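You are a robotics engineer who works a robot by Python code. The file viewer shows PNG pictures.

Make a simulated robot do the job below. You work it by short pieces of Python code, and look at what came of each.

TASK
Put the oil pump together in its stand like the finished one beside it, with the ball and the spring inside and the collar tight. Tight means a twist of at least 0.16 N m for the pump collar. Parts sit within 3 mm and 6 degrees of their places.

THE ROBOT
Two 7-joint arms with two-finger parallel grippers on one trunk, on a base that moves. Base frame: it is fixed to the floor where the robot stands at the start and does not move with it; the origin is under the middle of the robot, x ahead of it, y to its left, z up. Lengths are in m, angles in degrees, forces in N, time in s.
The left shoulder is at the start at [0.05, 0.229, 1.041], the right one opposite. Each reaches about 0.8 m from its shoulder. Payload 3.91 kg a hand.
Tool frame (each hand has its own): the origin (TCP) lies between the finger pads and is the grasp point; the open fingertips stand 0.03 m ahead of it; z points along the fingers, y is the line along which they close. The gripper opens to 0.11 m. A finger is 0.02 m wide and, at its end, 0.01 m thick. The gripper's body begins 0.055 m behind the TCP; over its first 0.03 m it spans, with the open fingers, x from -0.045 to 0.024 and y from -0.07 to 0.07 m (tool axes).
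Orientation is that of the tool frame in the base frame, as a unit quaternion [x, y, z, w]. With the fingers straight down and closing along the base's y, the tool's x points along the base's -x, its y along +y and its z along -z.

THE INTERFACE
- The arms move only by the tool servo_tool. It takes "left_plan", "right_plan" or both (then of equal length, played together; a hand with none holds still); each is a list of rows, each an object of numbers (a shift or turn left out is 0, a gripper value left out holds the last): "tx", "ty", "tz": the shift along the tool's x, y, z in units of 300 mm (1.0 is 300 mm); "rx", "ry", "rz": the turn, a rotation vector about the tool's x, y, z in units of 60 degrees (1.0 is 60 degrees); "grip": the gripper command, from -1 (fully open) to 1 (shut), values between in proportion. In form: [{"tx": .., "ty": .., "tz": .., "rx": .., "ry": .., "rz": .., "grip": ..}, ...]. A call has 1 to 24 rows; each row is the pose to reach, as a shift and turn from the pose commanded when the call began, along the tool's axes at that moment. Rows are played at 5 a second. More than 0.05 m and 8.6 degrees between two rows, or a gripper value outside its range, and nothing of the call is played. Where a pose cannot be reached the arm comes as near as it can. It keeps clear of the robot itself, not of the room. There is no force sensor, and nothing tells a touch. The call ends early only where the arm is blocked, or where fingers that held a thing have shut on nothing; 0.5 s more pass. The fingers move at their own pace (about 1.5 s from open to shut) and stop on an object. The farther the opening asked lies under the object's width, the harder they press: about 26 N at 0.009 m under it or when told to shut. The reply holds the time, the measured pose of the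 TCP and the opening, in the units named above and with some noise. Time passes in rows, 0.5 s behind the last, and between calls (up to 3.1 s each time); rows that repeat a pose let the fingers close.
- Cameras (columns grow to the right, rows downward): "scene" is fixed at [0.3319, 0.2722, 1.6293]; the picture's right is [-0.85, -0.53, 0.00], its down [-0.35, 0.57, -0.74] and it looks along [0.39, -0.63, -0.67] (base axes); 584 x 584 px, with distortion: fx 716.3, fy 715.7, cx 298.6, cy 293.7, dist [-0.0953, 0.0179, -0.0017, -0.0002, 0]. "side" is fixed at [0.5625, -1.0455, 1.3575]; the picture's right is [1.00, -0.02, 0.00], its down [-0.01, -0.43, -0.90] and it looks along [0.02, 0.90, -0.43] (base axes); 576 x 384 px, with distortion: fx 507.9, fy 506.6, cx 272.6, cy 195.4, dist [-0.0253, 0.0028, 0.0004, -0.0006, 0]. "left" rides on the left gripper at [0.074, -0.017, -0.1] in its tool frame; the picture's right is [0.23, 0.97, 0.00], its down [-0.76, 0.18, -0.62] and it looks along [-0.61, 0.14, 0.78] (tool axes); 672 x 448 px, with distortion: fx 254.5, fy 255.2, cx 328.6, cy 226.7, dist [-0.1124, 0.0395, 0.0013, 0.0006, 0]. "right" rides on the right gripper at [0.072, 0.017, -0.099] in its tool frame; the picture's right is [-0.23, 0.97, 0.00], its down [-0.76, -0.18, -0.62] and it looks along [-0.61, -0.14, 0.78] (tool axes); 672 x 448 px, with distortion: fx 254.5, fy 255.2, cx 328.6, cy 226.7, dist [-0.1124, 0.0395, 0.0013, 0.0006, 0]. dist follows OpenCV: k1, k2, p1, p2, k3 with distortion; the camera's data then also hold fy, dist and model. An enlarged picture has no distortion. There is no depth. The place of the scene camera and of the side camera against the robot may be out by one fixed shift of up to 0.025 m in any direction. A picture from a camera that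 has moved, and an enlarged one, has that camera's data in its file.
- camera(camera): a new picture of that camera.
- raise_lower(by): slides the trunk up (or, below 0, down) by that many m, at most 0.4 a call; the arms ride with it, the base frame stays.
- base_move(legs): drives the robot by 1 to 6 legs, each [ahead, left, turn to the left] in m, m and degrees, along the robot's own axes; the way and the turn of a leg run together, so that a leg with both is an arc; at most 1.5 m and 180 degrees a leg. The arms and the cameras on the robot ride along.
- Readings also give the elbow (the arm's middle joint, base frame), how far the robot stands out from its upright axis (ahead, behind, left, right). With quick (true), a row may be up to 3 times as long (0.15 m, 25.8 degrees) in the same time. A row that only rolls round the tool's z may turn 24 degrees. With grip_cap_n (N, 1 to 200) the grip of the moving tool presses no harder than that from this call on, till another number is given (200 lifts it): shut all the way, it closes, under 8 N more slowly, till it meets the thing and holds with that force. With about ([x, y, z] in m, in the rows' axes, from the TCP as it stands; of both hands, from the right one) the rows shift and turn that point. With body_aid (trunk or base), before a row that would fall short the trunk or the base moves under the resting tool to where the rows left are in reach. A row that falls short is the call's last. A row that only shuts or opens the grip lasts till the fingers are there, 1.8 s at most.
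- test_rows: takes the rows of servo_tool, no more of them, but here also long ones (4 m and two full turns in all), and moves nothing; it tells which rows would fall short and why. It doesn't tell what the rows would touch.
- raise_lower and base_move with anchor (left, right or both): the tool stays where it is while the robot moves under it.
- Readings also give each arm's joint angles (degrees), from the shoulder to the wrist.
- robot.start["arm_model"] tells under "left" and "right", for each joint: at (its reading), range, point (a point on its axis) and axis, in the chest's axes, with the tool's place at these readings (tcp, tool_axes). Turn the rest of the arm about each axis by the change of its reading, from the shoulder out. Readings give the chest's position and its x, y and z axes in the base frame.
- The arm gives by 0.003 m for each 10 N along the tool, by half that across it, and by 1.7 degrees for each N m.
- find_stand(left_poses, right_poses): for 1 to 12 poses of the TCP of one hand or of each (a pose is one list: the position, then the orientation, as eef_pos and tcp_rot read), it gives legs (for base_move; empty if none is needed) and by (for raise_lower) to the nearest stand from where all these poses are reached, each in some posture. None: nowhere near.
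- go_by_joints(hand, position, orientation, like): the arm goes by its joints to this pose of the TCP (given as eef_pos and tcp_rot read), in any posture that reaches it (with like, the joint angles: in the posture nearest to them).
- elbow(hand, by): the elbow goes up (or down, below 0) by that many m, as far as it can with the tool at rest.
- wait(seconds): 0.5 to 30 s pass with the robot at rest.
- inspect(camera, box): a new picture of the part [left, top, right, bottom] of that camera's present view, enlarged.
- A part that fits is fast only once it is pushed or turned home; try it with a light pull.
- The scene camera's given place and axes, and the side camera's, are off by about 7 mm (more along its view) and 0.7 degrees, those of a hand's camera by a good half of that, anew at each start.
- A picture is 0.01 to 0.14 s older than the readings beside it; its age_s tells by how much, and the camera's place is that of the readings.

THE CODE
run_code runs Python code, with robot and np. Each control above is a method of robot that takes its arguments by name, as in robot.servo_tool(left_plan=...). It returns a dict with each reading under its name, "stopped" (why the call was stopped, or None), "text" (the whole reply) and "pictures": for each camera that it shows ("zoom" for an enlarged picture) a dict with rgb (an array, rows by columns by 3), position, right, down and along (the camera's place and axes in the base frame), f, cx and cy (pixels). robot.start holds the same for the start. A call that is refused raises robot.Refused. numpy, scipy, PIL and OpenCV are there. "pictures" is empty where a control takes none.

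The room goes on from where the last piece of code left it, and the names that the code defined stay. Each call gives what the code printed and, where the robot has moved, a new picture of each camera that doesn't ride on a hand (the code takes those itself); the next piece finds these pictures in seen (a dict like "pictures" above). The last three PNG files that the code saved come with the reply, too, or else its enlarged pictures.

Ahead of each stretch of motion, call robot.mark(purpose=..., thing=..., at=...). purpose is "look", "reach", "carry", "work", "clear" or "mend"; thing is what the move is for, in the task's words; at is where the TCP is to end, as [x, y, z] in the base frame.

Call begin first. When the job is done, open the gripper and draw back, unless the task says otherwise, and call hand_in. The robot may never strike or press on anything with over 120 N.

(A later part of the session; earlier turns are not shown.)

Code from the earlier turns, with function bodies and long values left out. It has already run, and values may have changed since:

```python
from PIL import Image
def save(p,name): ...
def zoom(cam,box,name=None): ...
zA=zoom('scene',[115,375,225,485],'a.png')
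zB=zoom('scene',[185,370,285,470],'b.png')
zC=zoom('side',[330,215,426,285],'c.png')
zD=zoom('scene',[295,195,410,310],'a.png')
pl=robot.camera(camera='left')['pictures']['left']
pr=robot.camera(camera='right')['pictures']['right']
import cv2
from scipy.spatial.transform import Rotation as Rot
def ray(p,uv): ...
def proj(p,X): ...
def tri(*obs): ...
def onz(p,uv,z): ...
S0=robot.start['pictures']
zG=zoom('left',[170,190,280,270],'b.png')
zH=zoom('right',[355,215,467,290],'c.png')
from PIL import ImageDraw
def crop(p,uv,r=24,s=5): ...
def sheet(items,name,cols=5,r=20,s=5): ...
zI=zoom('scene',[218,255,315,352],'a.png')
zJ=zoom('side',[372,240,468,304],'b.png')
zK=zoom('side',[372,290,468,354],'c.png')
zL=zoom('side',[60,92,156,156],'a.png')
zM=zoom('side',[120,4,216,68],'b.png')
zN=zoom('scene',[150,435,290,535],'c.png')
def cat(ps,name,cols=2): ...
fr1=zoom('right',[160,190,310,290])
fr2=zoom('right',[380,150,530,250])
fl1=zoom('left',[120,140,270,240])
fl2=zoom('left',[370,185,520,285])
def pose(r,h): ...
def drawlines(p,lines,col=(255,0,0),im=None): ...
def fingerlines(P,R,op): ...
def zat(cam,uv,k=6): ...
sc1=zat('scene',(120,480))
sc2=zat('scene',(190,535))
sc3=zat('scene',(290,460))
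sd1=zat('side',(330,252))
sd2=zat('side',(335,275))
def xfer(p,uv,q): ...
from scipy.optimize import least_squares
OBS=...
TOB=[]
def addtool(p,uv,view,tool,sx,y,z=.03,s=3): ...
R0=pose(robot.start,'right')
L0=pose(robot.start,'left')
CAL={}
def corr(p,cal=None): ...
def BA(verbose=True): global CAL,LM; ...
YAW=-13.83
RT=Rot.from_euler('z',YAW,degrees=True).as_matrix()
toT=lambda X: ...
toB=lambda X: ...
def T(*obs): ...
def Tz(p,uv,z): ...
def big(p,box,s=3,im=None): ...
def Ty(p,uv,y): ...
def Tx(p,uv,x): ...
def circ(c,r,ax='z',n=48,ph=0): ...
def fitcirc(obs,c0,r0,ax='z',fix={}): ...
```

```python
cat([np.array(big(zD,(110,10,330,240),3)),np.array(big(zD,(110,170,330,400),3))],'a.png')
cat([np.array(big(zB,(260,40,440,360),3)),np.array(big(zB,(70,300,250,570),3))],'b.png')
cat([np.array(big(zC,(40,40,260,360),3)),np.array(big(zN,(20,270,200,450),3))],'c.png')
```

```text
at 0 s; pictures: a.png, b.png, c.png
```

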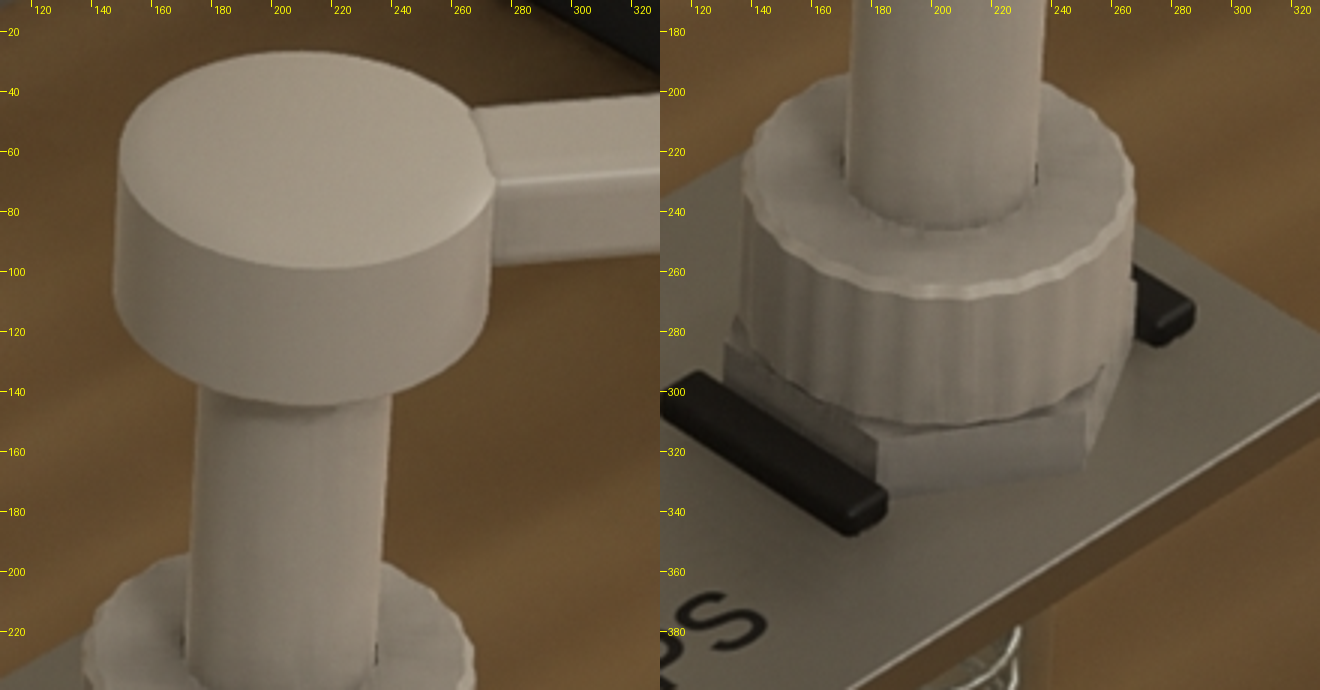

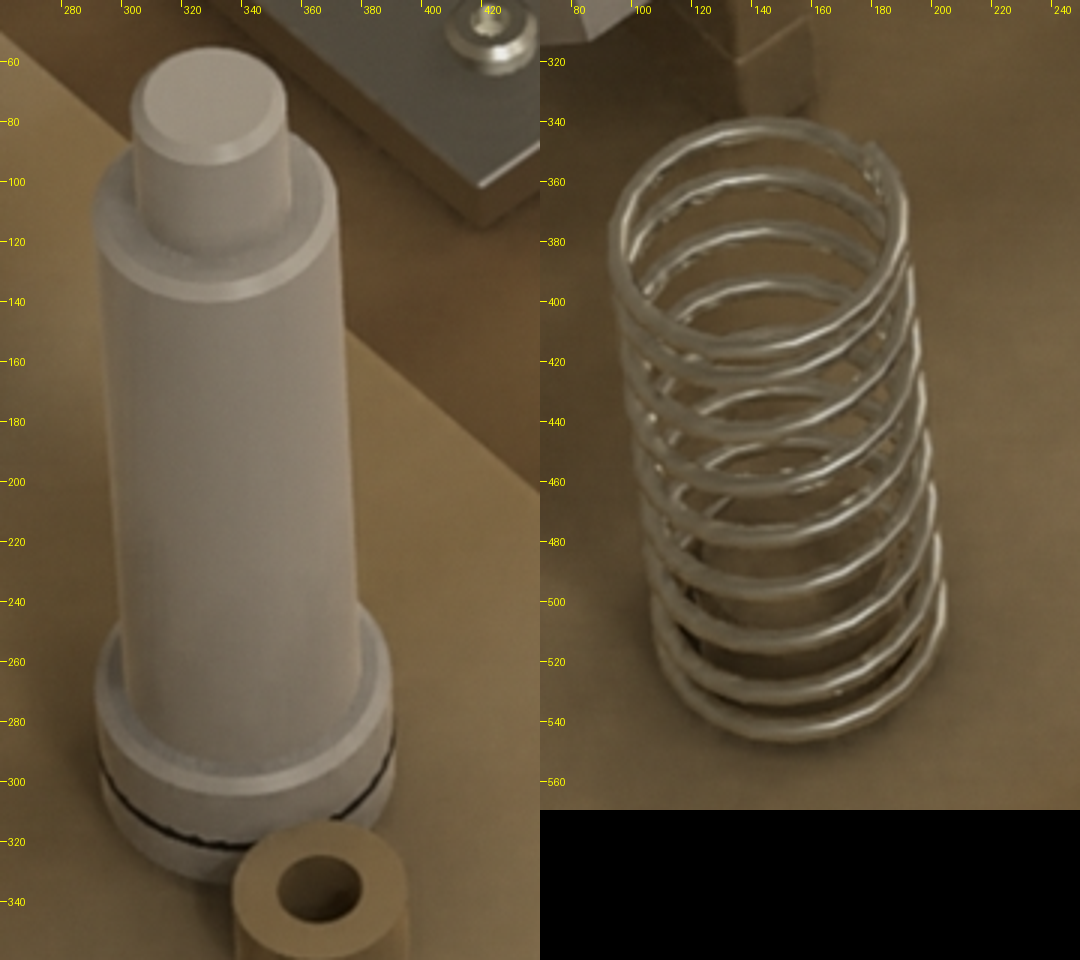

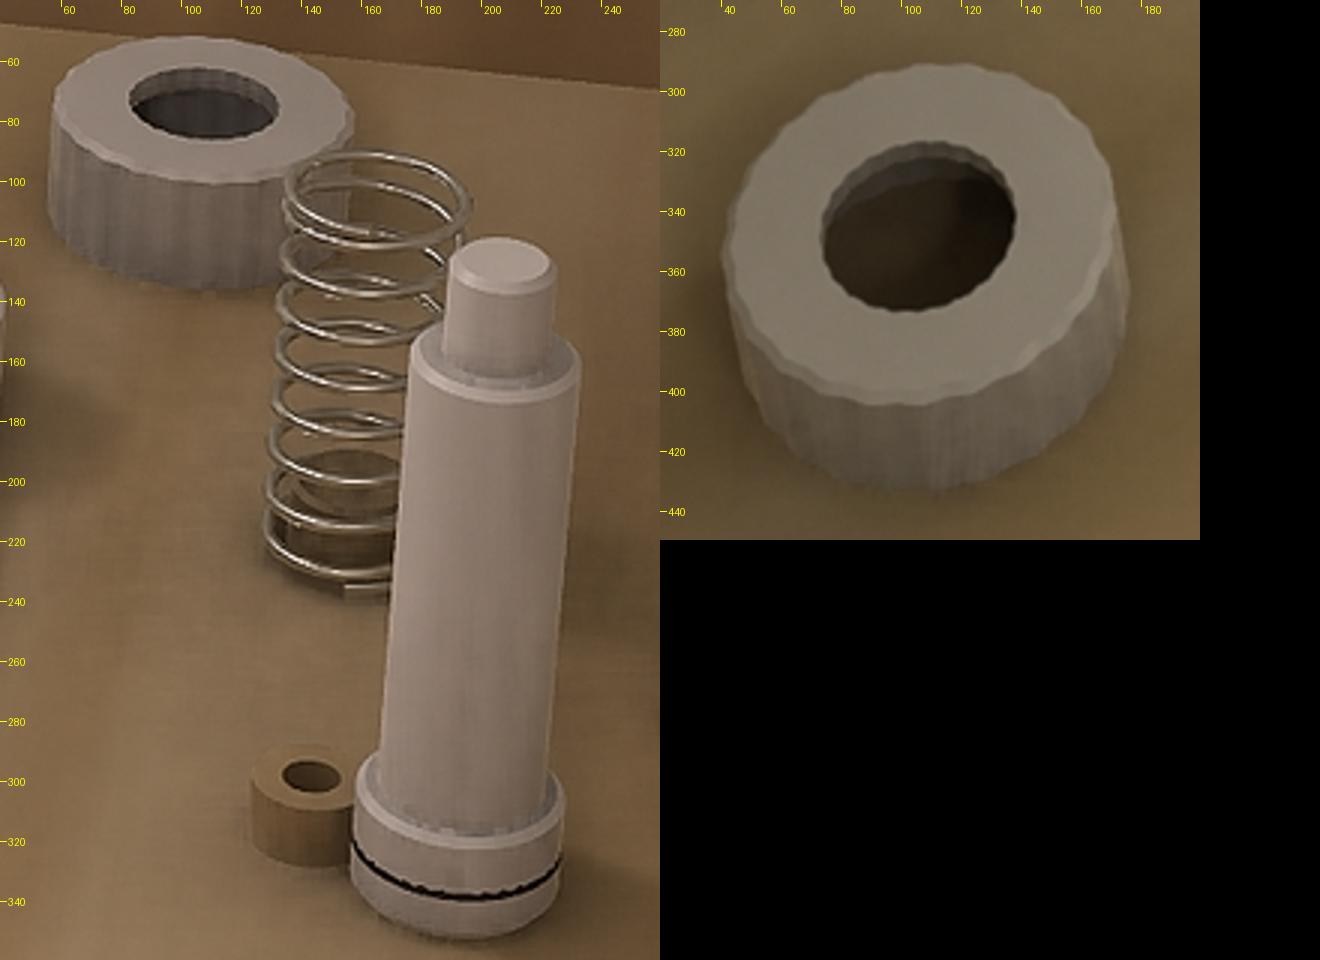

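```python
def measure():
    M={}
    M['mouth']=fitcirc([(zC,[(296,235),(340,271.5),(337,200),(308,260),(307,210),(368,261)]),(zA,[(440,105),(470,128),(490,164),(496,190)])],(.824,-.035,.834),.016,'y')
    M['bore']=fitcirc([(zC,[(298.7,235),(337,203.5),(340,268.3),(370,220)])],(.824,-.0313,.834),.013,'y',{1:M['mouth'][0][1]})
    M['hole']=fitcirc([(zI,[(204,252),(268,207),(333,250),(270,293),(222,219),(318,278),(222,281),(315,221)]),(zC,[(422.5,245),(475,223),(438,228),(438,265)])],(.86,-.18,.9245),.016,'z',{2:LM['S++'][2]})
    M['headD top']=fitcirc([(zD,[(149,62),(210,26.3),(273.5,68),(212,99),(170,90),(250,91.5),(170,35)]),(zJ,[(217,146),(300,104.5),(397,162),(315,201)])],(.859,-.33,1.01),.018)
    c=M['headD top'][0];fx={0:c[0],1:c[1]}
    M['headD bot']=fitcirc([(zD,[(147,108),(210,144.3),(272,112),(170,135),(250,136)])],(.859,-.33,.995),.018,'z',fx)
    M['collarD top']=fitcirc([(zD,[(137,228),(267.5,232),(205,267),(160,257),(250,256),(165,196)]),(zK,[(176,85),(367,100),(272,146)])],(.859,-.33,.95),.02)
    M['collarD bot']=fitcirc([(zD,[(205,311),(160,301),(250,299),(138,280)])],(.859,-.33,.935),.02,'z',fx)
    M['collar top']=fitcirc([(zN,[(40,355),(115,290.5),(171,338),(100,404),(60,310),(153,303),(55,390),(150,383)]),(zC,[(57.5,75),(157.5,78),(105,51.5),(110,100)])],(.73,.087,.825),.02)
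    M['collar hole']=fitcirc([(zN,[(73,350),(138,342),(110,316.5),(102,373)]),(zC,[(82,73),(132.5,75),(106,61.5),(109,86)])],(.73,.087,.825),.01)
    c=M['collar top'][0]
    M['collar bot']=fitcirc([(zN,[(110,433),(70,424),(160,407)]),(zC,[(108,135.5),(70,125)])],(.73,.087,.81),.02,'z',{0:c[0],1:c[1],3:c[3]})
    M['p top']=fitcirc([(zB,[(307,73),(352.5,71),(330,55),(330,89.5)]),(zC,[(191,126),(222,127),(206,118),(206,134)])],(.776,-.067,.892),.005)
    M['p nub']=fitcirc([(zB,[(303,77),(355,74),(330,94.5)]),(zC,[(189,128),(225,129),(207,137)])],(.776,-.067,.891),.006)
    M['p shoulder']=fitcirc([(zB,[(290,112),(372,107),(330,140)]),(zC,[(176,158),(233,160),(204,174)])],(.776,-.067,.88),.009)
    M['p foot top']=fitcirc([(zB,[(291,272),(390,266),(340,304)]),(zC,[(158,304),(228,305),(193,322.5)])],(.776,-.067,.82),.012)
    c=M['p foot top'][0]
    M['p foot bot']=fitcirc([(zB,[(335,334),(305,320)]),(zC,[(192,352),(165,344)])],(.776,-.067,.81),.012,'z',{0:c[0],1:c[1],3:c[3]})
    M['spring top']=fitcirc([(zB,[(92,381),(192.5,372),(145,338.5),(140,418)]),(zC,[(133.5,105),(197,108),(165,89.5),(166,123)])],(.76,.005,.86),.012)
    M['spring bot']=fitcirc([(zB,[(107,512),(205,505),(156,547.5)]),(zC,[(127,218),(160,237)])],(.76,.005,.81),.012)
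    M['head top']=fitcirc([(zN,[(277,313),(398,303),(340,256),(335,359)]),(zG,[(250,148),(341,160),(290,119),(300,188)]),(zH,[(405,199),(451,226)])],(.69,.027,.825),.018)
    c=M['head top'][0]
    M['head bot']=fitcirc([(zN,[(338,388),(298,376),(385,368)])],(.69,.027,.81),.018,'z',{0:c[0],1:c[1],3:c[3]})
    for k,v in M.items(): print(k,*v)
    return {k:v[0] for k,v in M.items()}
M=measure()
for p,d in [(zB,56),(zC,42.5)]:
    q=corr(p);print('ball dia',d*((LM['ball']-q['position'])@q['along'])/q['f'])
print('cone rim',fitcirc([(zA,[(175,275),(210,303),(236,345),(241,368)])],(.8242,.055,.8338),.015,'y',{0:.8242,2:.8338}))
print('tube start',Tx(zA,(178,345),.8242))
print('spoutD edge',Tz(zD,(275,70),1.0105),Tz(zD,(500,54),1.0105),Tz(zD,(268,45),1.0105),Tz(zD,(490,29),1.0105))
print('spout edge',Tz(zN,(368,260),.825),Tz(zN,(530,140),.825))
print('table edge',Tz(zH,(0,17),.797),Tz(zH,(440,20),.797))
sp=dict(S0['side'],cam='side');print('wall',Tz(sp,(512,211),.797),'corner',Tz(sp,(305,193),.797))
o,d=ray(corr(sp),(152,315));print('knee',o+d*(-.05-o[1])/d[1]);o,d=ray(corr(sp),(90,165));print('chest',o+d*(-.15-o[1])/d[1])
zz=zoom('right',[400,110,560,215],'a.png');zz=zoom('left',[270,120,420,240],'b.png');save(sd1,'c.png')
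```

```text
mouth [ 0.8242 -0.0313  0.8337  0.0148] 1.0
bore [ 0.8238 -0.0313  0.8334  0.0134] 0.0
hole [ 0.8594 -0.1801  0.9245  0.0158] 1.4
headD top [ 0.8592 -0.3306  1.0118  0.0185] 1.1
headD bot [ 0.8592 -0.3306  0.9958  0.0186] 0.6
collarD top [ 0.8591 -0.3311  0.9505  0.0202] 2.8
collarD bot [ 0.8592 -0.3306  0.934   0.0199] 0.9
collar top [0.7319 0.0869 0.8243 0.02  ] 0.9
collar hole [0.7317 0.0867 0.8251 0.01  ] 0.9
collar bot [0.7319 0.0869 0.808  0.02  ] 0.4
p top [ 0.7759 -0.0666  0.8927  0.0053] 0.7
p nub [ 0.7761 -0.0664  0.8918  0.0061] 0.2
p shoulder [ 0.7762 -0.0665  0.8795  0.0097] 0.4
p foot top [ 0.7763 -0.0664  0.8212  0.0122] 0.8
p foot bot [ 0.7763 -0.0664  0.8093  0.0122] 1.8
spring top [0.7589 0.0058 0.8582 0.0114] 1.7
spring bot [0.7592 0.0061 0.8087 0.0116] 0.4
head top [0.6936 0.0262 0.8243 0.0187] 2.9
head bot [0.6936 0.0262 0.8084 0.0187] 0.7
ball dia 0.014246378022255644
ball dia 0.014730747626058744
cone rim (array([0.8242, 0.0532, 0.8338, 0.0153]), np.float64(0.7))
tube start [0.8242 0.0619 0.8332]
spoutD edge [ 0.845  -0.343   1.0105] [ 0.8052 -0.3981  1.0105] [ 0.8553 -0.3509  1.0105] [ 0.8158 -0.4058  1.0105]
spout edge [0.6997 0.0083 0.825 ] [ 0.6984 -0.06    0.825 ]
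table edge [ 0.6089 -0.1399  0.797 ] [0.608  0.0267 0.797 ]
wall [1.1232 0.3144 0.797 ] corner [0.6057 0.3109 0.797 ]
knee [ 0.273  -0.05    0.5647]
chest [ 0.2201 -0.15    1.0051]
at 0 s; pictures: a.png, b.png, c.png
```

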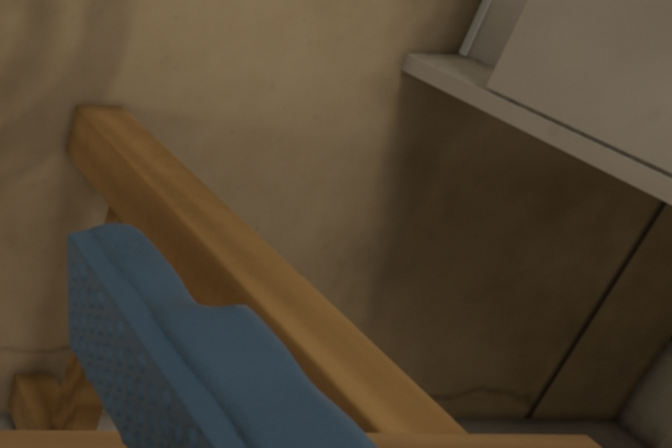

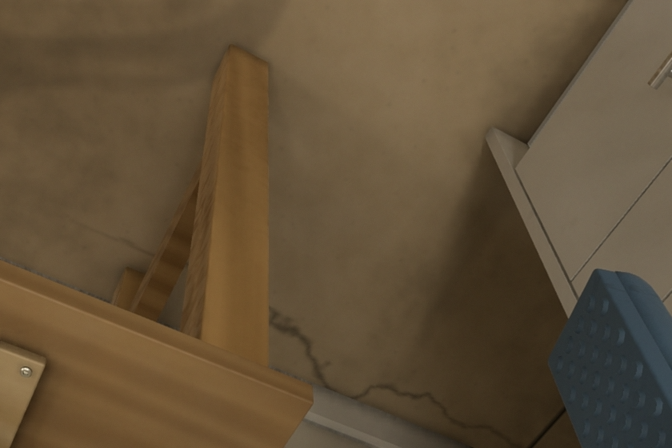

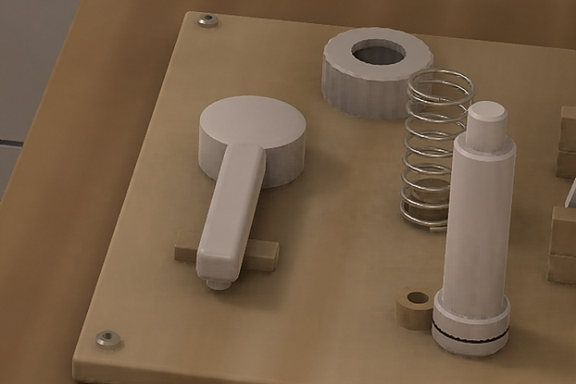

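```python
pl.update(cam='left',view='L0',tool=L0);pr.update(cam='right',view='R0',tool=R0)
print('leg foot',Tz(pl,(321,134),0),Tz(pl,(328,137),0),Tz(pr,(420,130),0),'wheel',Tz(pl,(373,24),.05),Tz(pr,(370,22),.05))
print('counter',Tz(pl,(388,155),0),Tz(pl,(505,0),0))
AM=robot.start['arm_model']
def fk(h,q,full=False):
    m=AM[h];R=np.eye(3);t=np.zeros(3);pts=[];axs=[]
    for i in range(7):
        a=np.array(m['axis'][i]);a=a/np.linalg.norm(a);p=np.array(m['point'][i])
        pts.append(R@p+t);axs.append(R@a)
        th=np.radians(q[i]-m['at'][i]);K=np.array([[0,-a[2],a[1]],[a[2],0,-a[0]],[-a[1],a[0],0]])
        Q=np.eye(3)+np.sin(th)*K+(1-np.cos(th))*K@K
        t=R@(p-Q@p)+t;R=R@Q
    P=R@np.array(m['tcp'])+t;Rt=R@np.array(m['tool_axes']).T
    return (P,Rt,np.array(pts),np.array(axs)) if full else (P,Rt)
def ik(h,P,R,q0,it=60,ns=0.05):
    rg=np.array(AM[h]['range']);mid=rg.mean(1);half=(rg[:,1]-rg[:,0])/2;q=np.array(q0,float)
    for k in range(it):
        p,r,pts,axs=fk(h,q,True)
        e=np.r_[P-p,.2*Rot.from_matrix(R@r.T).as_rotvec()]
        J=np.vstack([np.cross(axs,p-pts).T,.2*axs.T]);Ji=J.T@np.linalg.inv(J@J.T+1e-4*np.eye(6))
        g=-((q-mid)/half)**5*ns*(k<it-5)
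        dq=Ji@e+(np.eye(7)-Ji@J)@g;dq*=min(1,.3/np.abs(dq).max())
        q=np.clip(q+np.degrees(dq),rg[:,0],rg[:,1])
    return q,np.linalg.norm(e)
def RTool(z,x):
    z=np.array(z,float);z/=np.linalg.norm(z);x=np.array(x,float);x-=z*(x@z);x/=np.linalg.norm(x)
    return np.stack([x,np.cross(z,x),z],1)
def Rdown(yaw): return Rot.from_euler('z',yaw,degrees=True).as_matrix()@np.diag([-1.,1,-1])
s15,c15=np.sin(np.radians(15)),np.cos(np.radians(15))
from scipy.spatial.transform import Slerp
def simpath(h,keys,bx,by,bz,hd,q0,n=10):
    Rc=Rot.from_euler('z',hd,degrees=True).as_matrix();c=np.array([bx,by,bz]);q=np.array(q0,float);out=[]
    P0,R0_=fk(h,q)
    for name,P,R in keys:
        P=Rc.T@(np.array(P)-c);R=Rc.T@R;sl=Slerp([0,1],Rot.from_matrix([R0_,R]));em=0
        for t in np.linspace(0,1,n+1)[1:]:
            q,e=ik(h,P0+(P-P0)*t,sl(t).as_matrix(),q,it=12);em=max(em,e)
        P0,R0_=P,R;out.append((name,q.round(0),round(em,4),(Rc@fk(h,q,True)[2][3]+c).round(2)))
    return out
qR=robot.start['right_joint angles'];qL=robot.start['left_joint angles']
for h,q0,bys in [('right',qR,(.0,.1,.2)),('left',qL,(-.35,-.25,-.15))]:
  for by in bys:
    for sgn in (1,-1):
        keys=[('pick',(.829,-.009,.853),RTool((-s15,0,-c15),(0,-sgn,0))),('lift',(.83,-.009,1.0),RTool((0,0,-1),(0,-sgn,0))),('over',(.84,-.18,1.05),RTool((1,0,0),(0,0,sgn))),('place',(.84,-.18,.94),RTool((1,0,0),(0,0,sgn))),('ball',(.83,-.07,.84),Rdown(0))]
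        print(h,by,sgn)
        for o in simpath(h,keys,.31,by,1.04,0,q0): print('   ',*o)
```

```text
leg foot [0.6602 0.2694 0.    ] [0.658  0.3086 0.    ] [0.6579 0.2508 0.    ] wheel [0.1426 0.2497 0.05  ] [ 0.2339 -0.0455  0.05  ]
counter [0.5974 0.6424 0.    ] [-0.1756  0.6846  0.    ]
right 0.0 1
    pick [ -66.  147.   83.   72.  -61.   89. -172.] 0.3129 [ 0.61 -0.38  1.15]
    lift [ -66.  147.   92.   74.  -72.   98. -172.] 0.3046 [ 0.61 -0.38  1.15]
    over [ -34.  147.   16.  133. -164.   82. -172.] 0.2668 [ 0.52 -0.39  1.25]
    place [ -59.  147.   16.  131. -164.  106. -172.] 0.2617 [ 0.6  -0.39  1.16]
    ball [ -66.  147.   62.   84.  -69.   70. -122.] 0.7057 [ 0.61 -0.38  1.14]
right 0.0 -1
    pick [-66. 147.  65.  72. -54.  81. -37.] 0.2228 [ 0.61 -0.38  1.14]
    lift [-66. 147.  82.  75. -68.  93. -28.] 0.2153 [ 0.61 -0.38  1.15]
    over [ -45.  141.   41.  130. -164.   74.  -56.] 0.1717 [ 0.55 -0.42  1.21]
    place [ -57.  147.   27.  130. -164.   89.  -35.] 0.1375 [ 0.59 -0.39  1.17]
    ball [ -66.  147.   62.   84.  -69.   70. -122.] 0.1357 [ 0.61 -0.38  1.14]
right 0.1 1
    pick [ -66.  147.   81.   75.  -64.   91. -172.] 0.2644 [ 0.61 -0.28  1.15]
    lift [ -66.  147.   93.   77.  -75.  101. -172.] 0.2552 [ 0.61 -0.28  1.15]
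    over [ -29.  147.    0.  136. -164.   77. -172.] 0.23 [ 0.5  -0.3   1.26]
    place [ -53.  147.   -0.  135. -164.   99. -172.] 0.2567 [ 0.58 -0.3   1.18]
    ball [ -66.  147.   55.   86.  -68.   68. -133.] 0.7385 [ 0.61 -0.28  1.14]
right 0.1 -1
    pick [-66. 147.  60.  73. -55.  82. -47.] 0.1339 [ 0.61 -0.28  1.14]
    lift [-65. 147.  78.  77. -67.  94. -38.] 0.1243 [ 0.61 -0.28  1.15]
    over [ -44.  114.   41.  131. -164.   58.  -71.] 0.0768 [ 0.47 -0.41  1.13]
    place [ -60.  120.   33.  134. -164.   72.  -57.] 0.1765 [ 0.51 -0.39  1.11]
    ball [ -66.  147.   55.   86.  -68.   68. -133.] 0.1172 [ 0.61 -0.28  1.14]
right 0.2 1
    pick [ -66.  142.   80.   77.  -66.   93. -172.] 0.2599 [ 0.6  -0.2   1.14]
    lift [ -66.  142.   93.   80.  -76.  103. -172.] 0.2516 [ 0.59 -0.21  1.14]
    over [ -25.  147.  -17.  136. -164.   74. -172.] 0.2681 [ 0.49 -0.2   1.26]
    place [ -50.  147.  -18.  135. -164.   95. -172.] 0.292 [ 0.57 -0.2   1.19]
    ball [ -64.  140.   48.   86.  -67.   68. -145.] 0.7578 [ 0.59 -0.22  1.14]
right 0.2 -1
    pick [-66. 147.  52.  72. -54.  83. -58.] 0.0536 [ 0.61 -0.18  1.14]
    lift [-53. 147.  59.  80. -58.  87. -52.] 0.0411 [ 0.58 -0.18  1.19]
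    over [ -37.   94.   37.  124. -164.   36.  -88.] 0.0604 [ 0.39 -0.34  1.06]
    place [ -66.   96.   48.  127. -164.   47.  -65.] 0.1753 [ 0.41 -0.34  1.05]
    ball [ -60.  143.   41.   86.  -62.   64. -147.] 0.1055 [ 0.59 -0.2   1.15]
left -0.35 1
    pick [ 101.   44. -112.   67.  108.  -95.  111.] 0.0 [0.59 0.08 1.08]
    lift [ 114.   50. -101.   76.  103. -102.  116.] 0.0 [0.56 0.1  1.13]
    over [ 27. -19.  -4. 130. -13. -66. 170.] 0.1181 [ 0.51 -0.22  0.79]
    place [  8. -23.  -0. 126.  -5. -43. 161.] 0.0 [ 0.42 -0.24  0.76]
    ball [  79.  -23.   74.   83.  -80. -106.  172.] 0.4645 [ 0.65 -0.22  0.99]
left -0.35 -1
    pick [  95.   45. -100.   67.  101. -100.  -68.] 0.0 [0.59 0.08 1.06]
    lift [ 112.   50.  -97.   76.  101. -103.  -64.] 0.0 [0.56 0.1  1.12]
    over [ 84.  51. -82. 130.   1. -78.  85.] 0.0 [0.57 0.11 1.02]
    place [ 64.  50. -82. 126. -21. -75.  90.] 0.0 [0.55 0.1  0.95]
    ball [ 82.  48. -80.  86.  84. -94.  37.] 0.0 [0.58 0.1  1.01]
left -0.25 1
    pick [ 102.   35. -111.   72.  112.  -92.  123.] 0.0 [0.62 0.14 1.09]
    lift [ 115.   40. -101.   80.  108.  -98.  129.] 0.0 [0.59 0.16 1.14]
    over [ 23. -23. -18. 122. -33. -60. 172.] 0.0992 [ 0.49 -0.15  0.79]
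    place [  4. -23. -15. 119. -30. -37. 172.] 0.0483 [ 0.4  -0.15  0.76]
    ball [ 52. -23.  27.  87. 131. 115. 154.] 0.5291 [ 0.6  -0.13  0.88]
left -0.25 -1
    pick [ 94.  36. -98.  72. 104. -98. -55.] 0.0 [0.62 0.15 1.06]
    lift [ 112.   40.  -96.   80.  105. -101.  -50.] 0.0 [0.59 0.16 1.13]
    over [ 89.  31. -87. 122.   1. -91.  88.] 0.0 [0.64 0.12 1.04]
    place [ 68.  30. -87. 119. -20. -87.  88.] 0.0 [0.62 0.12 0.94]
    ball [ 79.  35. -75.  86.  80. -98.  49.] 0.0 [0.62 0.14 0.99]
left -0.15 1
    pick [ 101.   22. -110.   69.  116.  -90.  132.] 0.0 [0.65 0.18 1.09]
    lift [ 114.   27. -101.   77.  111.  -96.  139.] 0.0 [0.62 0.2  1.15]
    over [ 22. -23. -27. 110. -50. -56. 172.] 0.1349 [ 0.48 -0.05  0.79]
    place [  1. -23. -22. 108. -52. -29. 172.] 0.1483 [ 0.38 -0.05  0.76]
    ball [  74.  -23.   65.   80.  -79. -115.  172.] 0.5354 [ 0.64 -0.03  0.97]
left -0.15 -1
    pick [ 93.  24. -97.  69. 105. -97. -45.] 0.0 [0.65 0.19 1.05]
    lift [111.  28. -95.  77. 107. -99. -40.] 0.0 [0.63 0.21 1.14]
    over [ 96.  11. -93. 108.   5. -97.  94.] 0.0 [0.67 0.12 1.07]
    place [ 75.  11. -94. 105. -16. -95.  92.] 0.0 [0.66 0.12 0.96]
    ball [  78.   20.  -74.   80.   77. -100.   57.] 0.0 [0.65 0.17 0.98]
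at 0 s; pictures: none, as the robot has not moved
```

```python
print('other leg',Tz(pr,(92,135),0),Tz(pr,(0,175),0))
keys=[('pre',(.845,-.009,.93),RTool((-s15,0,-c15),(0,1,0))),('pick',(.829,-.009,.853),RTool((-s15,0,-c15),(0,1,0))),('lift',(.83,-.009,.96),RTool((0,0,-1),(0,1,0))),('over',(.84,-.18,1.05),RTool((1,0,0),(0,0,-1))),('place',(.84,-.18,.94),RTool((1,0,0),(0,0,-1))),
('back',(.78,-.16,.99),RTool((1,0,-.3),(0,0,-1))),('ball',(.83,-.07,.84),Rdown(-48)),('hole',(.86,-.18,.98),Rdown(-48)),('hi',(.86,-.18,1.06),Rdown(0)),('collar',(.732,.087,.84),Rdown(90)),('hi',(.86,-.18,1.05),Rdown(110)),('head',(.694,.026,.84),Rdown(0))]
for bx,by,bz,hd in [(.30,-.33,1.041,0),(.30,-.33,1.14,0),(.28,-.33,1.14,0),(.28,-.30,1.14,-10)]:
    print(bx,by,bz,hd)
    for o in simpath('left',keys,bx,by,bz,hd,qL): print('   ',*o)
poses=[list(toB(P))+list(Rot.from_matrix(RT@R).as_quat()) for n,P,R in keys]
print(robot.find_stand(left_poses=[[float(v) for v in p] for p in poses])['text'])
```

```text
other leg [ 0.679  -1.4197  0.    ] [ 0.9132 -2.0695  0.    ]
0.3 -0.33 1.041 0
    pre [ 102.   37. -100.   56.  105. -107.  -70.] 0.0 [0.6  0.07 1.09]
    pick [  95.   41. -101.   65.  103.  -99.  -67.] 0.0 [0.59 0.09 1.06]
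    lift [107.  48. -97.  78. 100. -98. -61.] 0.0 [0.56 0.12 1.1 ]
    over [ 82.  46. -80. 126.  -0. -80.  83.] 0.0 [0.58 0.11 1.01]
    place [ 63.  45. -80. 123. -21. -76.  88.] 0.0 [0.56 0.11 0.94]
    back [ 69.  51. -67. 138.  14. -89.  75.] 0.0 [0.55 0.13 0.97]
    ball [ 82.  44. -81.  84.  84. -94.  -9.] 0.0 [0.58 0.1  1.01]
    hole [ 104.   24.  -89.   67.   99. -101.   -5.] 0.0 [0.63 0.01 1.11]
    hi [ 115.   19.  -96.   56.  109. -105.   38.] 0.0 [ 0.62 -0.02  1.17]
    collar [ 100.   74. -104.   99.   92.  -85.  114.] 0.0 [0.45 0.19 1.05]
    hi [ 115.   20.  -98.   58.  109. -103.  149.] 0.0 [ 0.62 -0.01  1.16]
    head [  97.   76. -100.  114.   90.  -86.   38.] 0.0 [0.45 0.19 1.05]
0.3 -0.33 1.14 0
    pre [ 92.  38. -99.  58. 101. -98. -70.] 0.0 [0.61 0.07 1.14]
    pick [ 82.  40. -96.  61.  96. -91. -69.] 0.0 [0.6  0.08 1.1 ]
    lift [ 92.  51. -91.  81.  91. -90. -59.] 0.0 [0.56 0.13 1.15]
    over [ 54.  44. -69. 124. -21. -73.  80.] 0.0 [0.55 0.1  1.01]
    place [ 38.  40. -69. 113. -40. -65.  89.] 0.0 [0.51 0.09 0.95]
    back [ 40.  48. -59. 135.  -9. -80.  71.] 0.0 [0.5  0.12 0.98]
    ball [ 67.  42. -73.  80.  73. -88. -12.] 0.0 [0.58 0.09 1.05]
    hole [ 89.  26. -82.  72.  87. -97.  -3.] 0.0 [0.64 0.02 1.14]
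    hi [102.  25. -91.  68.  99. -99.  44.] 0.0 [0.63 0.01 1.2 ]
    collar [ 80.  72. -98.  96.  85. -73. 114.] 0.0 [0.46 0.19 1.12]
    hi [101.  25. -91.  69.  98. -98. 154.] 0.0 [0.63 0.01 1.2 ]
    head [ 80.  73. -99. 110.  81. -74.  39.] 0.0 [0.46 0.19 1.12]
0.28 -0.33 1.14 0
    pre [ 91.  33. -99.  49. 100. -99. -75.] 0.0 [0.6  0.05 1.14]
    pick [ 82.  35. -95.  52.  95. -92. -73.] 0.0 [0.59 0.06 1.1 ]
    lift [ 92.  47. -91.  75.  91. -91. -62.] 0.0 [0.56 0.11 1.15]
    over [ 53.  42. -66. 120. -20. -70.  78.] 0.0 [0.53 0.09 1.  ]
    place [ 39.  38. -66. 109. -39. -62.  89.] 0.0 [0.5  0.08 0.95]
    back [ 41.  46. -57. 131.  -7. -77.  70.] 0.0 [0.49 0.11 0.98]
    ball [ 68.  38. -74.  73.  73. -87. -15.] 0.0 [0.57 0.08 1.05]
    hole [ 89.  23. -82.  65.  86. -97.  -7.] 0.0 [0.62 0.   1.14]
    hi [102.  21. -90.  61.  97. -99.  40.] 0.0 [ 0.62 -0.01  1.2 ]
    collar [ 80.  69. -96.  91.  86. -74. 113.] 0.0 [0.46 0.18 1.11]
    hi [101.  22. -90.  61.  97. -98. 150.] 0.0 [ 0.62 -0.    1.2 ]
    head [ 79.  70. -98. 106.  82. -74.  37.] 0.0 [0.45 0.18 1.11]
0.28 -0.3 1.14 -10
    pre [ 92.  51. -99.  67. 101. -97. -64.] 0.0 [0.62 0.1  1.14]
    pick [ 82.  52. -96.  69.  96. -90. -63.] 0.0 [0.61 0.11 1.11]
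    lift [ 91.  62. -90.  88.  91. -91. -54.] 0.0 [0.57 0.15 1.14]
    over [ 60.  52. -75. 126. -20. -82.  87.] 0.0 [0.59 0.11 1.04]
    place [ 41.  48. -73. 116. -38. -75.  95.] 0.0 [0.56 0.1  0.98]
    back [ 40.  54. -60. 137. -10. -86.  78.] 0.0 [0.54 0.13 1.  ]
    ball [ 62.  52. -69.  86.  74. -87.  -7.] 0.0 [0.59 0.11 1.05]
    hole [ 87.  36. -80.  77.  86. -98.   2.] 0.0 [0.66 0.04 1.13]
    hi [ 103.   35.  -90.   74.   98. -100.   49.] 0.0 [0.65 0.03 1.2 ]
    collar [ 79.  83. -98. 102.  85. -72. 119.] 0.0 [0.47 0.21 1.13]
    hi [101.  35. -89.  74.  97. -99. 160.] 0.0 [0.65 0.03 1.19]
    head [ 77.  83. -98. 115.  80. -72.  44.] 0.0 [0.47 0.21 1.13]
legs: [[0.375, -0.225, 0.0], [0.0, 0.0, -15.0]]
by: 0.1
at 0 s; pictures: scene, side
```

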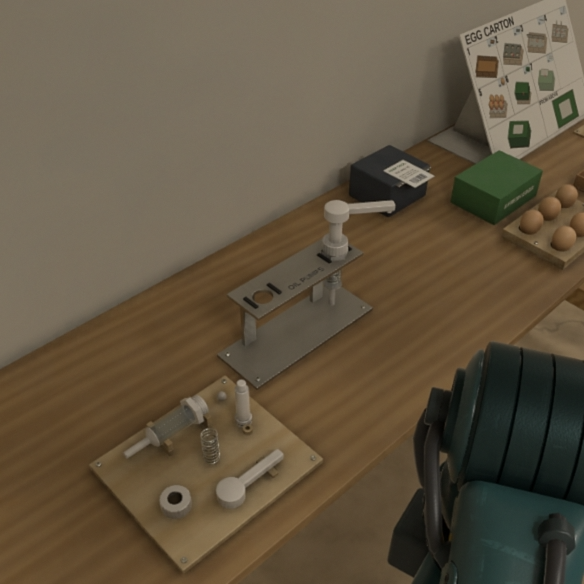

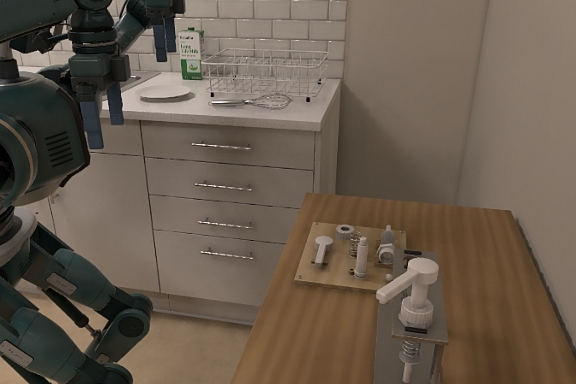

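```python
def L(x): return [float(v) for v in x]
robot.mark(purpose='reach',thing='pump body',at=L(toB((.829,-.009,.853))))
r=robot.base_move(legs=[[0.2586,-0.3645,-13.83]]);print(r['text'])
if not r['stopped']:
    r=robot.raise_lower(by=0.09);print(r['text'])
print(toT(r['chest position']),toT(r['left_eef_pos']))
p1=robot.camera(camera='left')['pictures']['left'];save(p1,'a.png')
```

```text
time: 3.6
left_eef_pos: [0.5608, -0.4243, 1.2031]
left_tcp_rot: [0.121, 0.993, 0.0, 0.0]
left_opening: 0.1099
left_joint angles: [134.4, 17.9, -82.1, 79.6, 131.5, -115.2, 74.6]
left_elbow: [0.5387, -0.1603, 1.2555]
right_eef_pos: [0.4364, -0.7393, 1.1376]
right_tcp_rot: [0.124, 0.992, 0.001, 0.001]
right_opening: 0.1099
right_joint angles: [-4.0, 128.8, 40.8, 108.8, -40.6, 103.3, -138.9]
right_elbow: [0.1743, -0.8599, 1.2432]
trunk travel left (down, up): [-0.261, 0.242]
robot x, y, heading: [0.2112, -0.3905, -14.3]
stands out: [0.394, 0.295, 0.37, 0.538]
chest position: [0.2099, -0.3906, 1.0412]
chest axes: [[0.9697, -0.2443, -0.0003], [0.2443, 0.9697, 0.0006], [0.0001, -0.0006, 1.0]]
time: 5.3
left_eef_pos: [0.5608, -0.4223, 1.2932]
left_tcp_rot: [0.121, 0.993, 0.0, 0.0]
left_opening: 0.1099
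left_joint angles: [134.2, 18.0, -82.0, 79.8, 131.4, -115.1, 74.7]
left_elbow: [0.5389, -0.1568, 1.3439]
right_eef_pos: [0.4363, -0.7397, 1.2274]
right_tcp_rot: [0.124, 0.992, 0.001, 0.001]
right_opening: 0.1099
right_joint angles: [-4.2, 128.7, 41.0, 108.9, -40.7, 103.2, -138.8]
right_elbow: [0.1754, -0.8581, 1.3337]
trunk travel left (down, up): [-0.351, 0.152]
robot x, y, heading: [0.2111, -0.3903, -14.3]
stands out: [0.394, 0.295, 0.371, 0.538]
chest position: [0.2108, -0.3896, 1.1308]
chest axes: [[0.9697, -0.2442, -0.0001], [0.2442, 0.9697, 0.0], [0.0001, -0.0001, 1.0]]
[ 0.2978 -0.3279  1.1308] [ 0.6455 -0.276   1.2932]
at 5 s; pictures: scene, side, a.png
```

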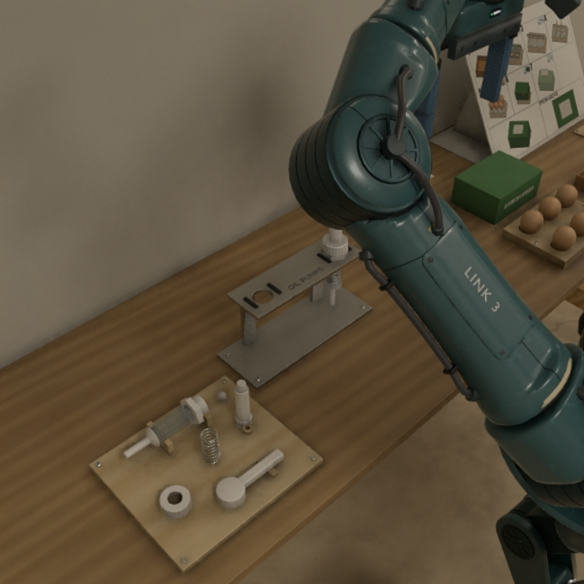

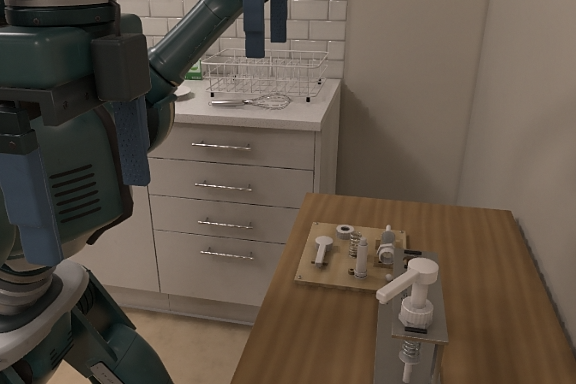

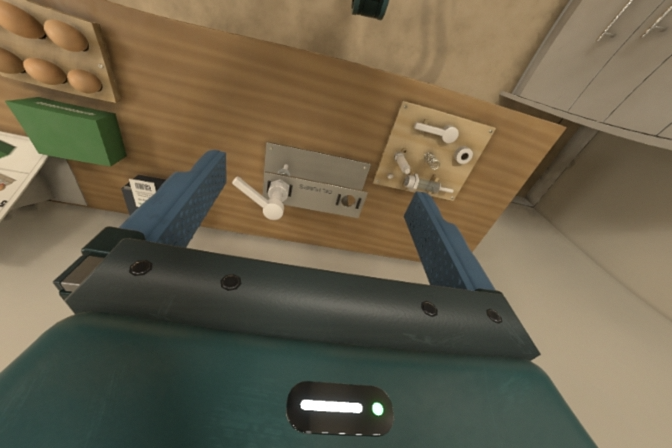

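```python
LAST=r
def camR(p):
    Rc=np.stack([p['right'],p['down'],p['along']],1);U,_,Vt=np.linalg.svd(Rc);return U@Vt
def intool(p,P,R): return R.T@(p['position']-P),np.degrees(Rot.from_matrix(R.T@camR(p)).as_rotvec())
print(intool(pl,*L0),intool(p1,*pose(r,'left')))
p1r=robot.camera(camera='right')['pictures']['right'];print(intool(pr,*R0),intool(p1r,*pose(r,'right')))
print(p1['position'],pl['position'],p1r['position'],pr['position'])
def hview(view,cam='left'):
    p=robot.camera(camera=cam)['pictures'][cam];p['cam']=cam
    if cam in('left','right'): p.update(view=view,tool=pose(LAST,cam))
    return p
def zX(full,X,k=6):
    uv=proj(corr(full),X)[0];p=zat(full['cam'],uv,k)
    for key in('view','tool'):
        if key in full: p[key]=full[key]
    return p
PEND={}
def lmsheet(full,names,fn='a.png',r=20,s=5):
    items=[]
    for n in names:
        p=zX(full,LM[n]);uv=np.round(proj(corr(p),LM[n])[0]);items.append((n,p,uv));PEND[n]=(p,uv,r,s,len(items)-1)
    sheet(items,fn,r=r,s=s)
def accept(d,sig=1):
    for n,xy in d.items():
        p,uv,r,s,i=PEND[n];W=2*r*s
        OBS.append((n,p,(uv[0]-r+(xy[0]-(i%5)*W)/s-.5,uv[1]-r+(xy[1]-(i//5)*W)/s-.5),sig))
v1=hview('L1')
lmsheet(v1,['T++','T-+','T--','T+-','ball','S++','S-+','S--','S+-','ptop','collar','headD','ring'])
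sv=hview(None,'side')
L1=pose(r,'left');R1=pose(r,'right')
f1=zX(sv,L1[0]+L1[1]@[0,0,.025]);f2=zX(sv,R1[0]+R1[1]@[0,.055,.028]);f3=zX(sv,R1[0]+R1[1]@[0,-.06,.028])
cat([drawlines(corr(f1),fingerlines(*L1,.11)),drawlines(corr(f2),fingerlines(*R1,.11)),drawlines(corr(f3),fingerlines(*R1,.11)),f1],'b.png')
```

```text
(array([ 0.0736, -0.0182, -0.0981]), array([-32.5516, -25.8735,  73.8464])) (array([ 0.0736, -0.0192, -0.0992]), array([-32.4918, -25.7895,  73.837 ]))
(array([ 0.0712,  0.0168, -0.0997]), array([-27.4333, -34.6403,  98.8413])) (array([ 0.0712,  0.0196, -0.0994]), array([-27.2921, -34.5507,  98.7629]))
[ 0.4847 -0.4233  1.3924] [0.2756 0.0354 1.302 ] [ 0.3719 -0.7034  1.3267] [ 0.234  -0.2658  1.2373]
at 5 s; pictures: a.png, b.png
```

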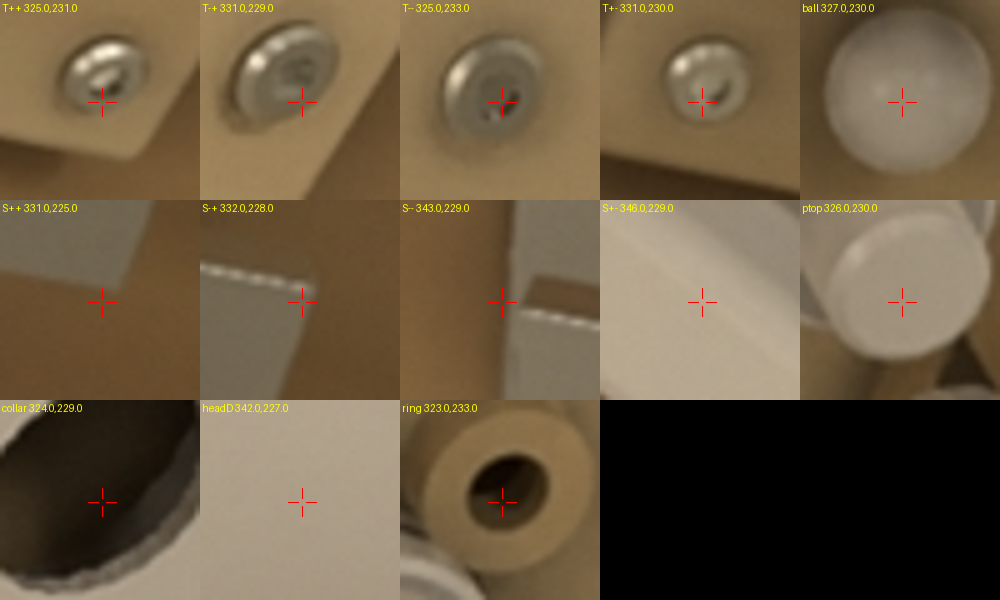

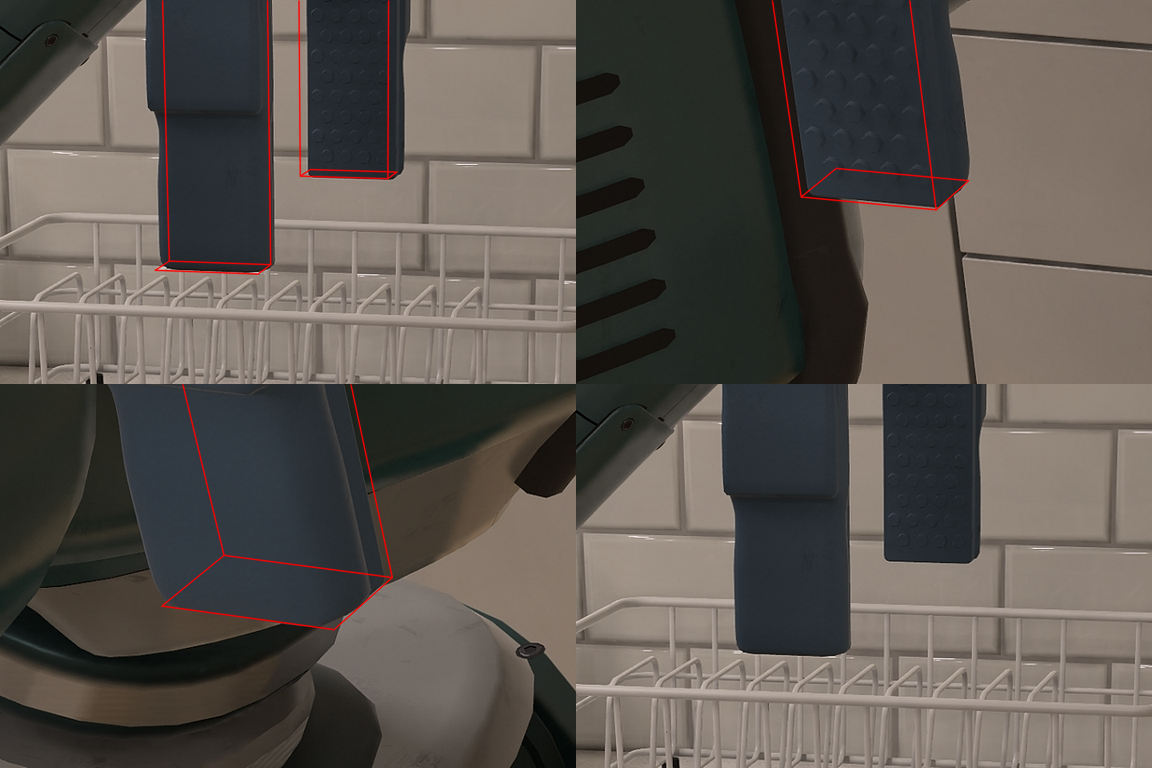

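```python
accept({'T++':(107,80),'T-+':(292,76),'T--':(497,95),'T+-':(708,87),'ball':(907,91),'S++':(119,291),'S-+':(317,288),'S--':(515,312),'ptop':(910,287),'ring':(508,492)})
OBS[:]=[o for o in OBS if o[0] not in('ptop','head') or o[1].get('view')=='L1']+[('ptop',zB,(329.8,72.2),1),('ptop',zC,(206.3,126.2),1)]
addtool(f1,(348,177.5),'L1',L1,0,.055);addtool(f1,(213,270),'L1',L1,0,-.064);addtool(f2,(296,202),'R1',R1,0,.055)
VIEWS={'L0':dict(h='left',tool=L0,pic=pl),'R0':dict(h='right',tool=R0,pic=pr),'L1':dict(h='left',tool=L1,pic=p1),'R1':dict(h='right',tool=R1,pic=p1r)}
NOM={'left':(np.array([.074,-.017,-.1]),),'right':(np.array([.072,.017,-.099]),)}
def nominal(h):
    vs=[v for v in VIEWS.values() if v['h']==h]
    ps=[v['tool'][1].T@(v['pic']['position']-v['tool'][0]) for v in vs]
    return (np.sum(ps,0)+10*NOM[h][0])/(len(ps)+10),Rot.from_matrix([v['tool'][1].T@camR(v['pic']) for v in vs]).mean().as_matrix()
def prior_pose(v):
    mp,mR=nominal(v['h']);R2=camR(v['pic'])@mR.T;R=Rot.from_matrix([R2,v['tool'][1]]).mean().as_matrix()
    return (v['tool'][0]+v['pic']['position']-R@mp)/2,R
rv=lambda w: cv2.Rodrigues(np.array(w,float))[0]
def corr(p,cal=None):
    cal=CAL if cal is None else cal
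    q=dict(p)
    if p['cam'] in('scene','side'): pos,Rn=cal['cam_'+p['cam']]
    else:
        P,R=cal['pose_'+p['view']] if 'pose_'+p['view'] in cal else prior_pose(VIEWS[p['view']])
        mp,mR=cal['mount_'+p['cam']];pos=P+R@mp;Rn=R@mR
    q['position']=pos;q['right'],q['down'],q['along']=Rn.T
    return q
def BA(verbose=True):
    global CAL,LM
    names=sorted(set(o[0] for o in OBS));views=sorted(set([o[1]['view'] for o in OBS if 'view' in o[1]]+[t[2] for t in TOB]))
    blocks=[('scene',[.005,.005,.009]+[.008]*3),('side',[.005,.005,.009]+[.008]*3),('left',[.003,.003,.005]+[.005]*3),('right',[.003,.003,.005]+[.005]*3),('shift',[.013]*3),('pad',[.001,.0005,.0004])]+[(v,[.0006]*3+[.0012]*3) for v in views]
    sig=np.concatenate([b[1] for b in blocks]);n0=len(sig);X0=[]
    for n in names:
        ob=[(corr(o[1]),o[2]) for o in OBS if o[0]==n] if n not in LM else None
        X0.append(LM[n] if n in LM else tri(*ob)[0] if len(ob)>1 else onz(*ob[0],.805))
    nom={h:nominal(h) for h in('left','right')};pri={v:prior_pose(VIEWS[v]) for v in views};fx={c:camR(S0[c]) for c in('scene','side')}
    def unpack(x):
        cal={};i=0;y=x[:n0]*sig
        for k,s in blocks: cal[k]=y[i:i+len(s)];i+=len(s)
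        for c in fx: cal['cam_'+c]=(S0[c]['position']+fx[c]@cal[c][:3]+cal['shift'],fx[c]@rv(cal[c][3:]))
        for h in nom: cal['mount_'+h]=(nom[h][0]+nom[h][1]@cal[h][:3],nom[h][1]@rv(cal[h][3:]))
        for v in views: cal['pose_'+v]=(pri[v][0]+cal[v][:3],rv(cal[v][3:])@pri[v][1])
        return cal,dict(zip(names,x[n0:].reshape(-1,3)/1000))
    def res(x):
        cal,Lm=unpack(x);r=[]
        for n,p,uv,s in OBS: r+=list((proj(corr(p,cal),Lm[n])[0]-uv)/s)
        for p,uv,view,_,sx,y,z,s in TOB:
            P,R=cal['pose_'+view];X=P+R@np.array([sx*(.0095+cal['pad'][0]),y+np.sign(y)*cal['pad'][2],z+cal['pad'][1]])
            r+=list((proj(corr(p,cal),X)[0]-uv)/s)
        for g in 'TSB':
            zs=[Lm[n][2] for n in names if n[0]==g and len(n)==3 and n[1] in '+-']
            if zs: r+=list((np.array(zs)-np.mean(zs))/.0001)
        return np.array(r+list(x[:n0]))
    s=least_squares(res,np.concatenate([np.zeros(n0),np.ravel(X0)*1000]),method='lm')
    CAL,LM=unpack(s.x);cov=np.linalg.pinv(s.jac.T@s.jac);sd=np.sqrt(np.diag(cov))
    if verbose:
        print('cost',s.cost,len(s.fun)-len(s.x))
        for k,_ in blocks: print(k,(CAL[k][:3]*1000).round(1),np.degrees(CAL[k][3:]).round(2))
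        for i,n in enumerate(names): print(n,toT(LM[n]),sd[n0+3*i:n0+3*i+3].round(1))
        for i,o in enumerate(OBS):
            if np.abs(s.fun[2*i:2*i+2]).max()>1.5: print('big',o[0],o[1]['cam'],o[1].get('view'),s.fun[2*i:2*i+2]*o[3])
        print('tool res',(s.fun[2*len(OBS):2*len(OBS)+2*len(TOB)]).round(1))
BA()
for a,b in [('T++','T-+'),('T+-','T--'),('T++','T+-'),('T-+','T--'),('S++','S+-'),('S-+','S--')]:
    d=LM[a]-LM[b];print(a,b,np.linalg.norm(d).round(4),np.degrees(np.arctan2(d[1],d[0])).round(2))
M=measure()
```

```text
cost 16.063298455751344 73
scene [-1.3  0.4 14. ] [ 0.62 -0.05 -0.9 ]
side [-3.2 -3.1 -4.9] [ 0.05 -0.44  0.07]
left [3.3 1.5 1.3] [-0.08  0.14  0.34]
right [ 0.4 -1.8 -9.3] [ 0.27  0.1  -0.05]
shift [ -3.2 -11.8   1.7] []
pad [0.3 0.1 0.2] []
L0 [-0.  -0.1  0.2] [-0.01 -0.04  0.  ]
L1 [0. 0. 0.] [ 0.03  0.04 -0.02]
R0 [ 0.   0.1 -0.2] [0.01 0.01 0.01]
R1 [-0.   0.   0.1] [ 0. -0.  0.]
S++ [ 0.8971 -0.144   0.925 ] [1.2 1.  1.1]
S+- [ 0.8973 -0.3637  0.925 ] [1.2 1.  1.1]
S-+ [ 0.8275 -0.1443  0.925 ] [1.1 0.9 1.1]
S-- [ 0.8276 -0.3639  0.925 ] [1.  0.9 1.1]
T++ [0.8522 0.1265 0.8112] [1.4 1.3 1.2]
T+- [ 0.8525 -0.0939  0.8112] [1.3 1.1 1.2]
T-+ [0.6619 0.1262 0.8111] [1.  1.3 1.2]
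T-- [ 0.6621 -0.0941  0.8112] [0.9 1.  1.2]
ball [ 0.8278 -0.0693  0.8158] [1.2 1.1 1.3]
collar [0.7301 0.0865 0.8257] [1.1 1.3 1.3]
headD [ 0.8574 -0.329   1.0121] [1.1 1.1 1. ]
ptop [ 0.7743 -0.0661  0.8931] [1.  1.  1.1]
ring [ 0.7572 -0.059   0.8167] [1.1 1.  1.2]
tool res [-0.1 -0.4 -0.1  0.5  0.1 -0.1  0.   0.1 -0.  -0.5 -0.3  0.2  0.4  0.6  0.1 -0.1  0.1 -0.  -0.3 -0.5  1.1 -0.2 -0.1 -0.2 -0.  -0.5 -0.9  0.4  0.
  0.1]
T++ T-+ 0.1904 -13.75
T+- T-- 0.1905 -13.77
T++ T+- 0.2203 76.24
T-+ T-- 0.2203 76.22
S++ S+- 0.2197 76.22
S-+ S-- 0.2195 76.19
mouth [ 0.8224 -0.0309  0.8344  0.0147] 0.9
bore [ 0.8221 -0.0309  0.8342  0.0134] 0.0
hole [ 0.8575 -0.1789  0.925   0.0157] 1.4
headD top [ 0.8574 -0.3288  1.0119  0.0184] 1.1
headD bot [ 0.8574 -0.3288  0.996   0.0186] 0.6
collarD top [ 0.8574 -0.3294  0.9509  0.0202] 2.9
collarD bot [ 0.8574 -0.3288  0.9344  0.0198] 0.9
collar top [0.7303 0.0866 0.825  0.02  ] 0.8
collar hole [0.7302 0.0865 0.8258 0.0099] 0.8
collar bot [0.7303 0.0866 0.809  0.02  ] 0.5
p top [ 0.7743 -0.0661  0.8932  0.0053] 0.6
p nub [ 0.7744 -0.0659  0.8923  0.0061] 0.1
p shoulder [ 0.7746 -0.066   0.88    0.0096] 0.3
p foot top [ 0.7747 -0.0659  0.822   0.0121] 0.8
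p foot bot [ 0.7747 -0.0659  0.8101  0.0121] 1.8
spring top [0.7572 0.006  0.8588 0.0114] 1.7
spring bot [0.7576 0.0062 0.8095 0.0115] 0.3
head top [0.692  0.0263 0.8252 0.0187] 2.8
head bot [0.692  0.0263 0.8098 0.0187] 0.5
at 5 s; pictures: none, as the robot has not moved
```

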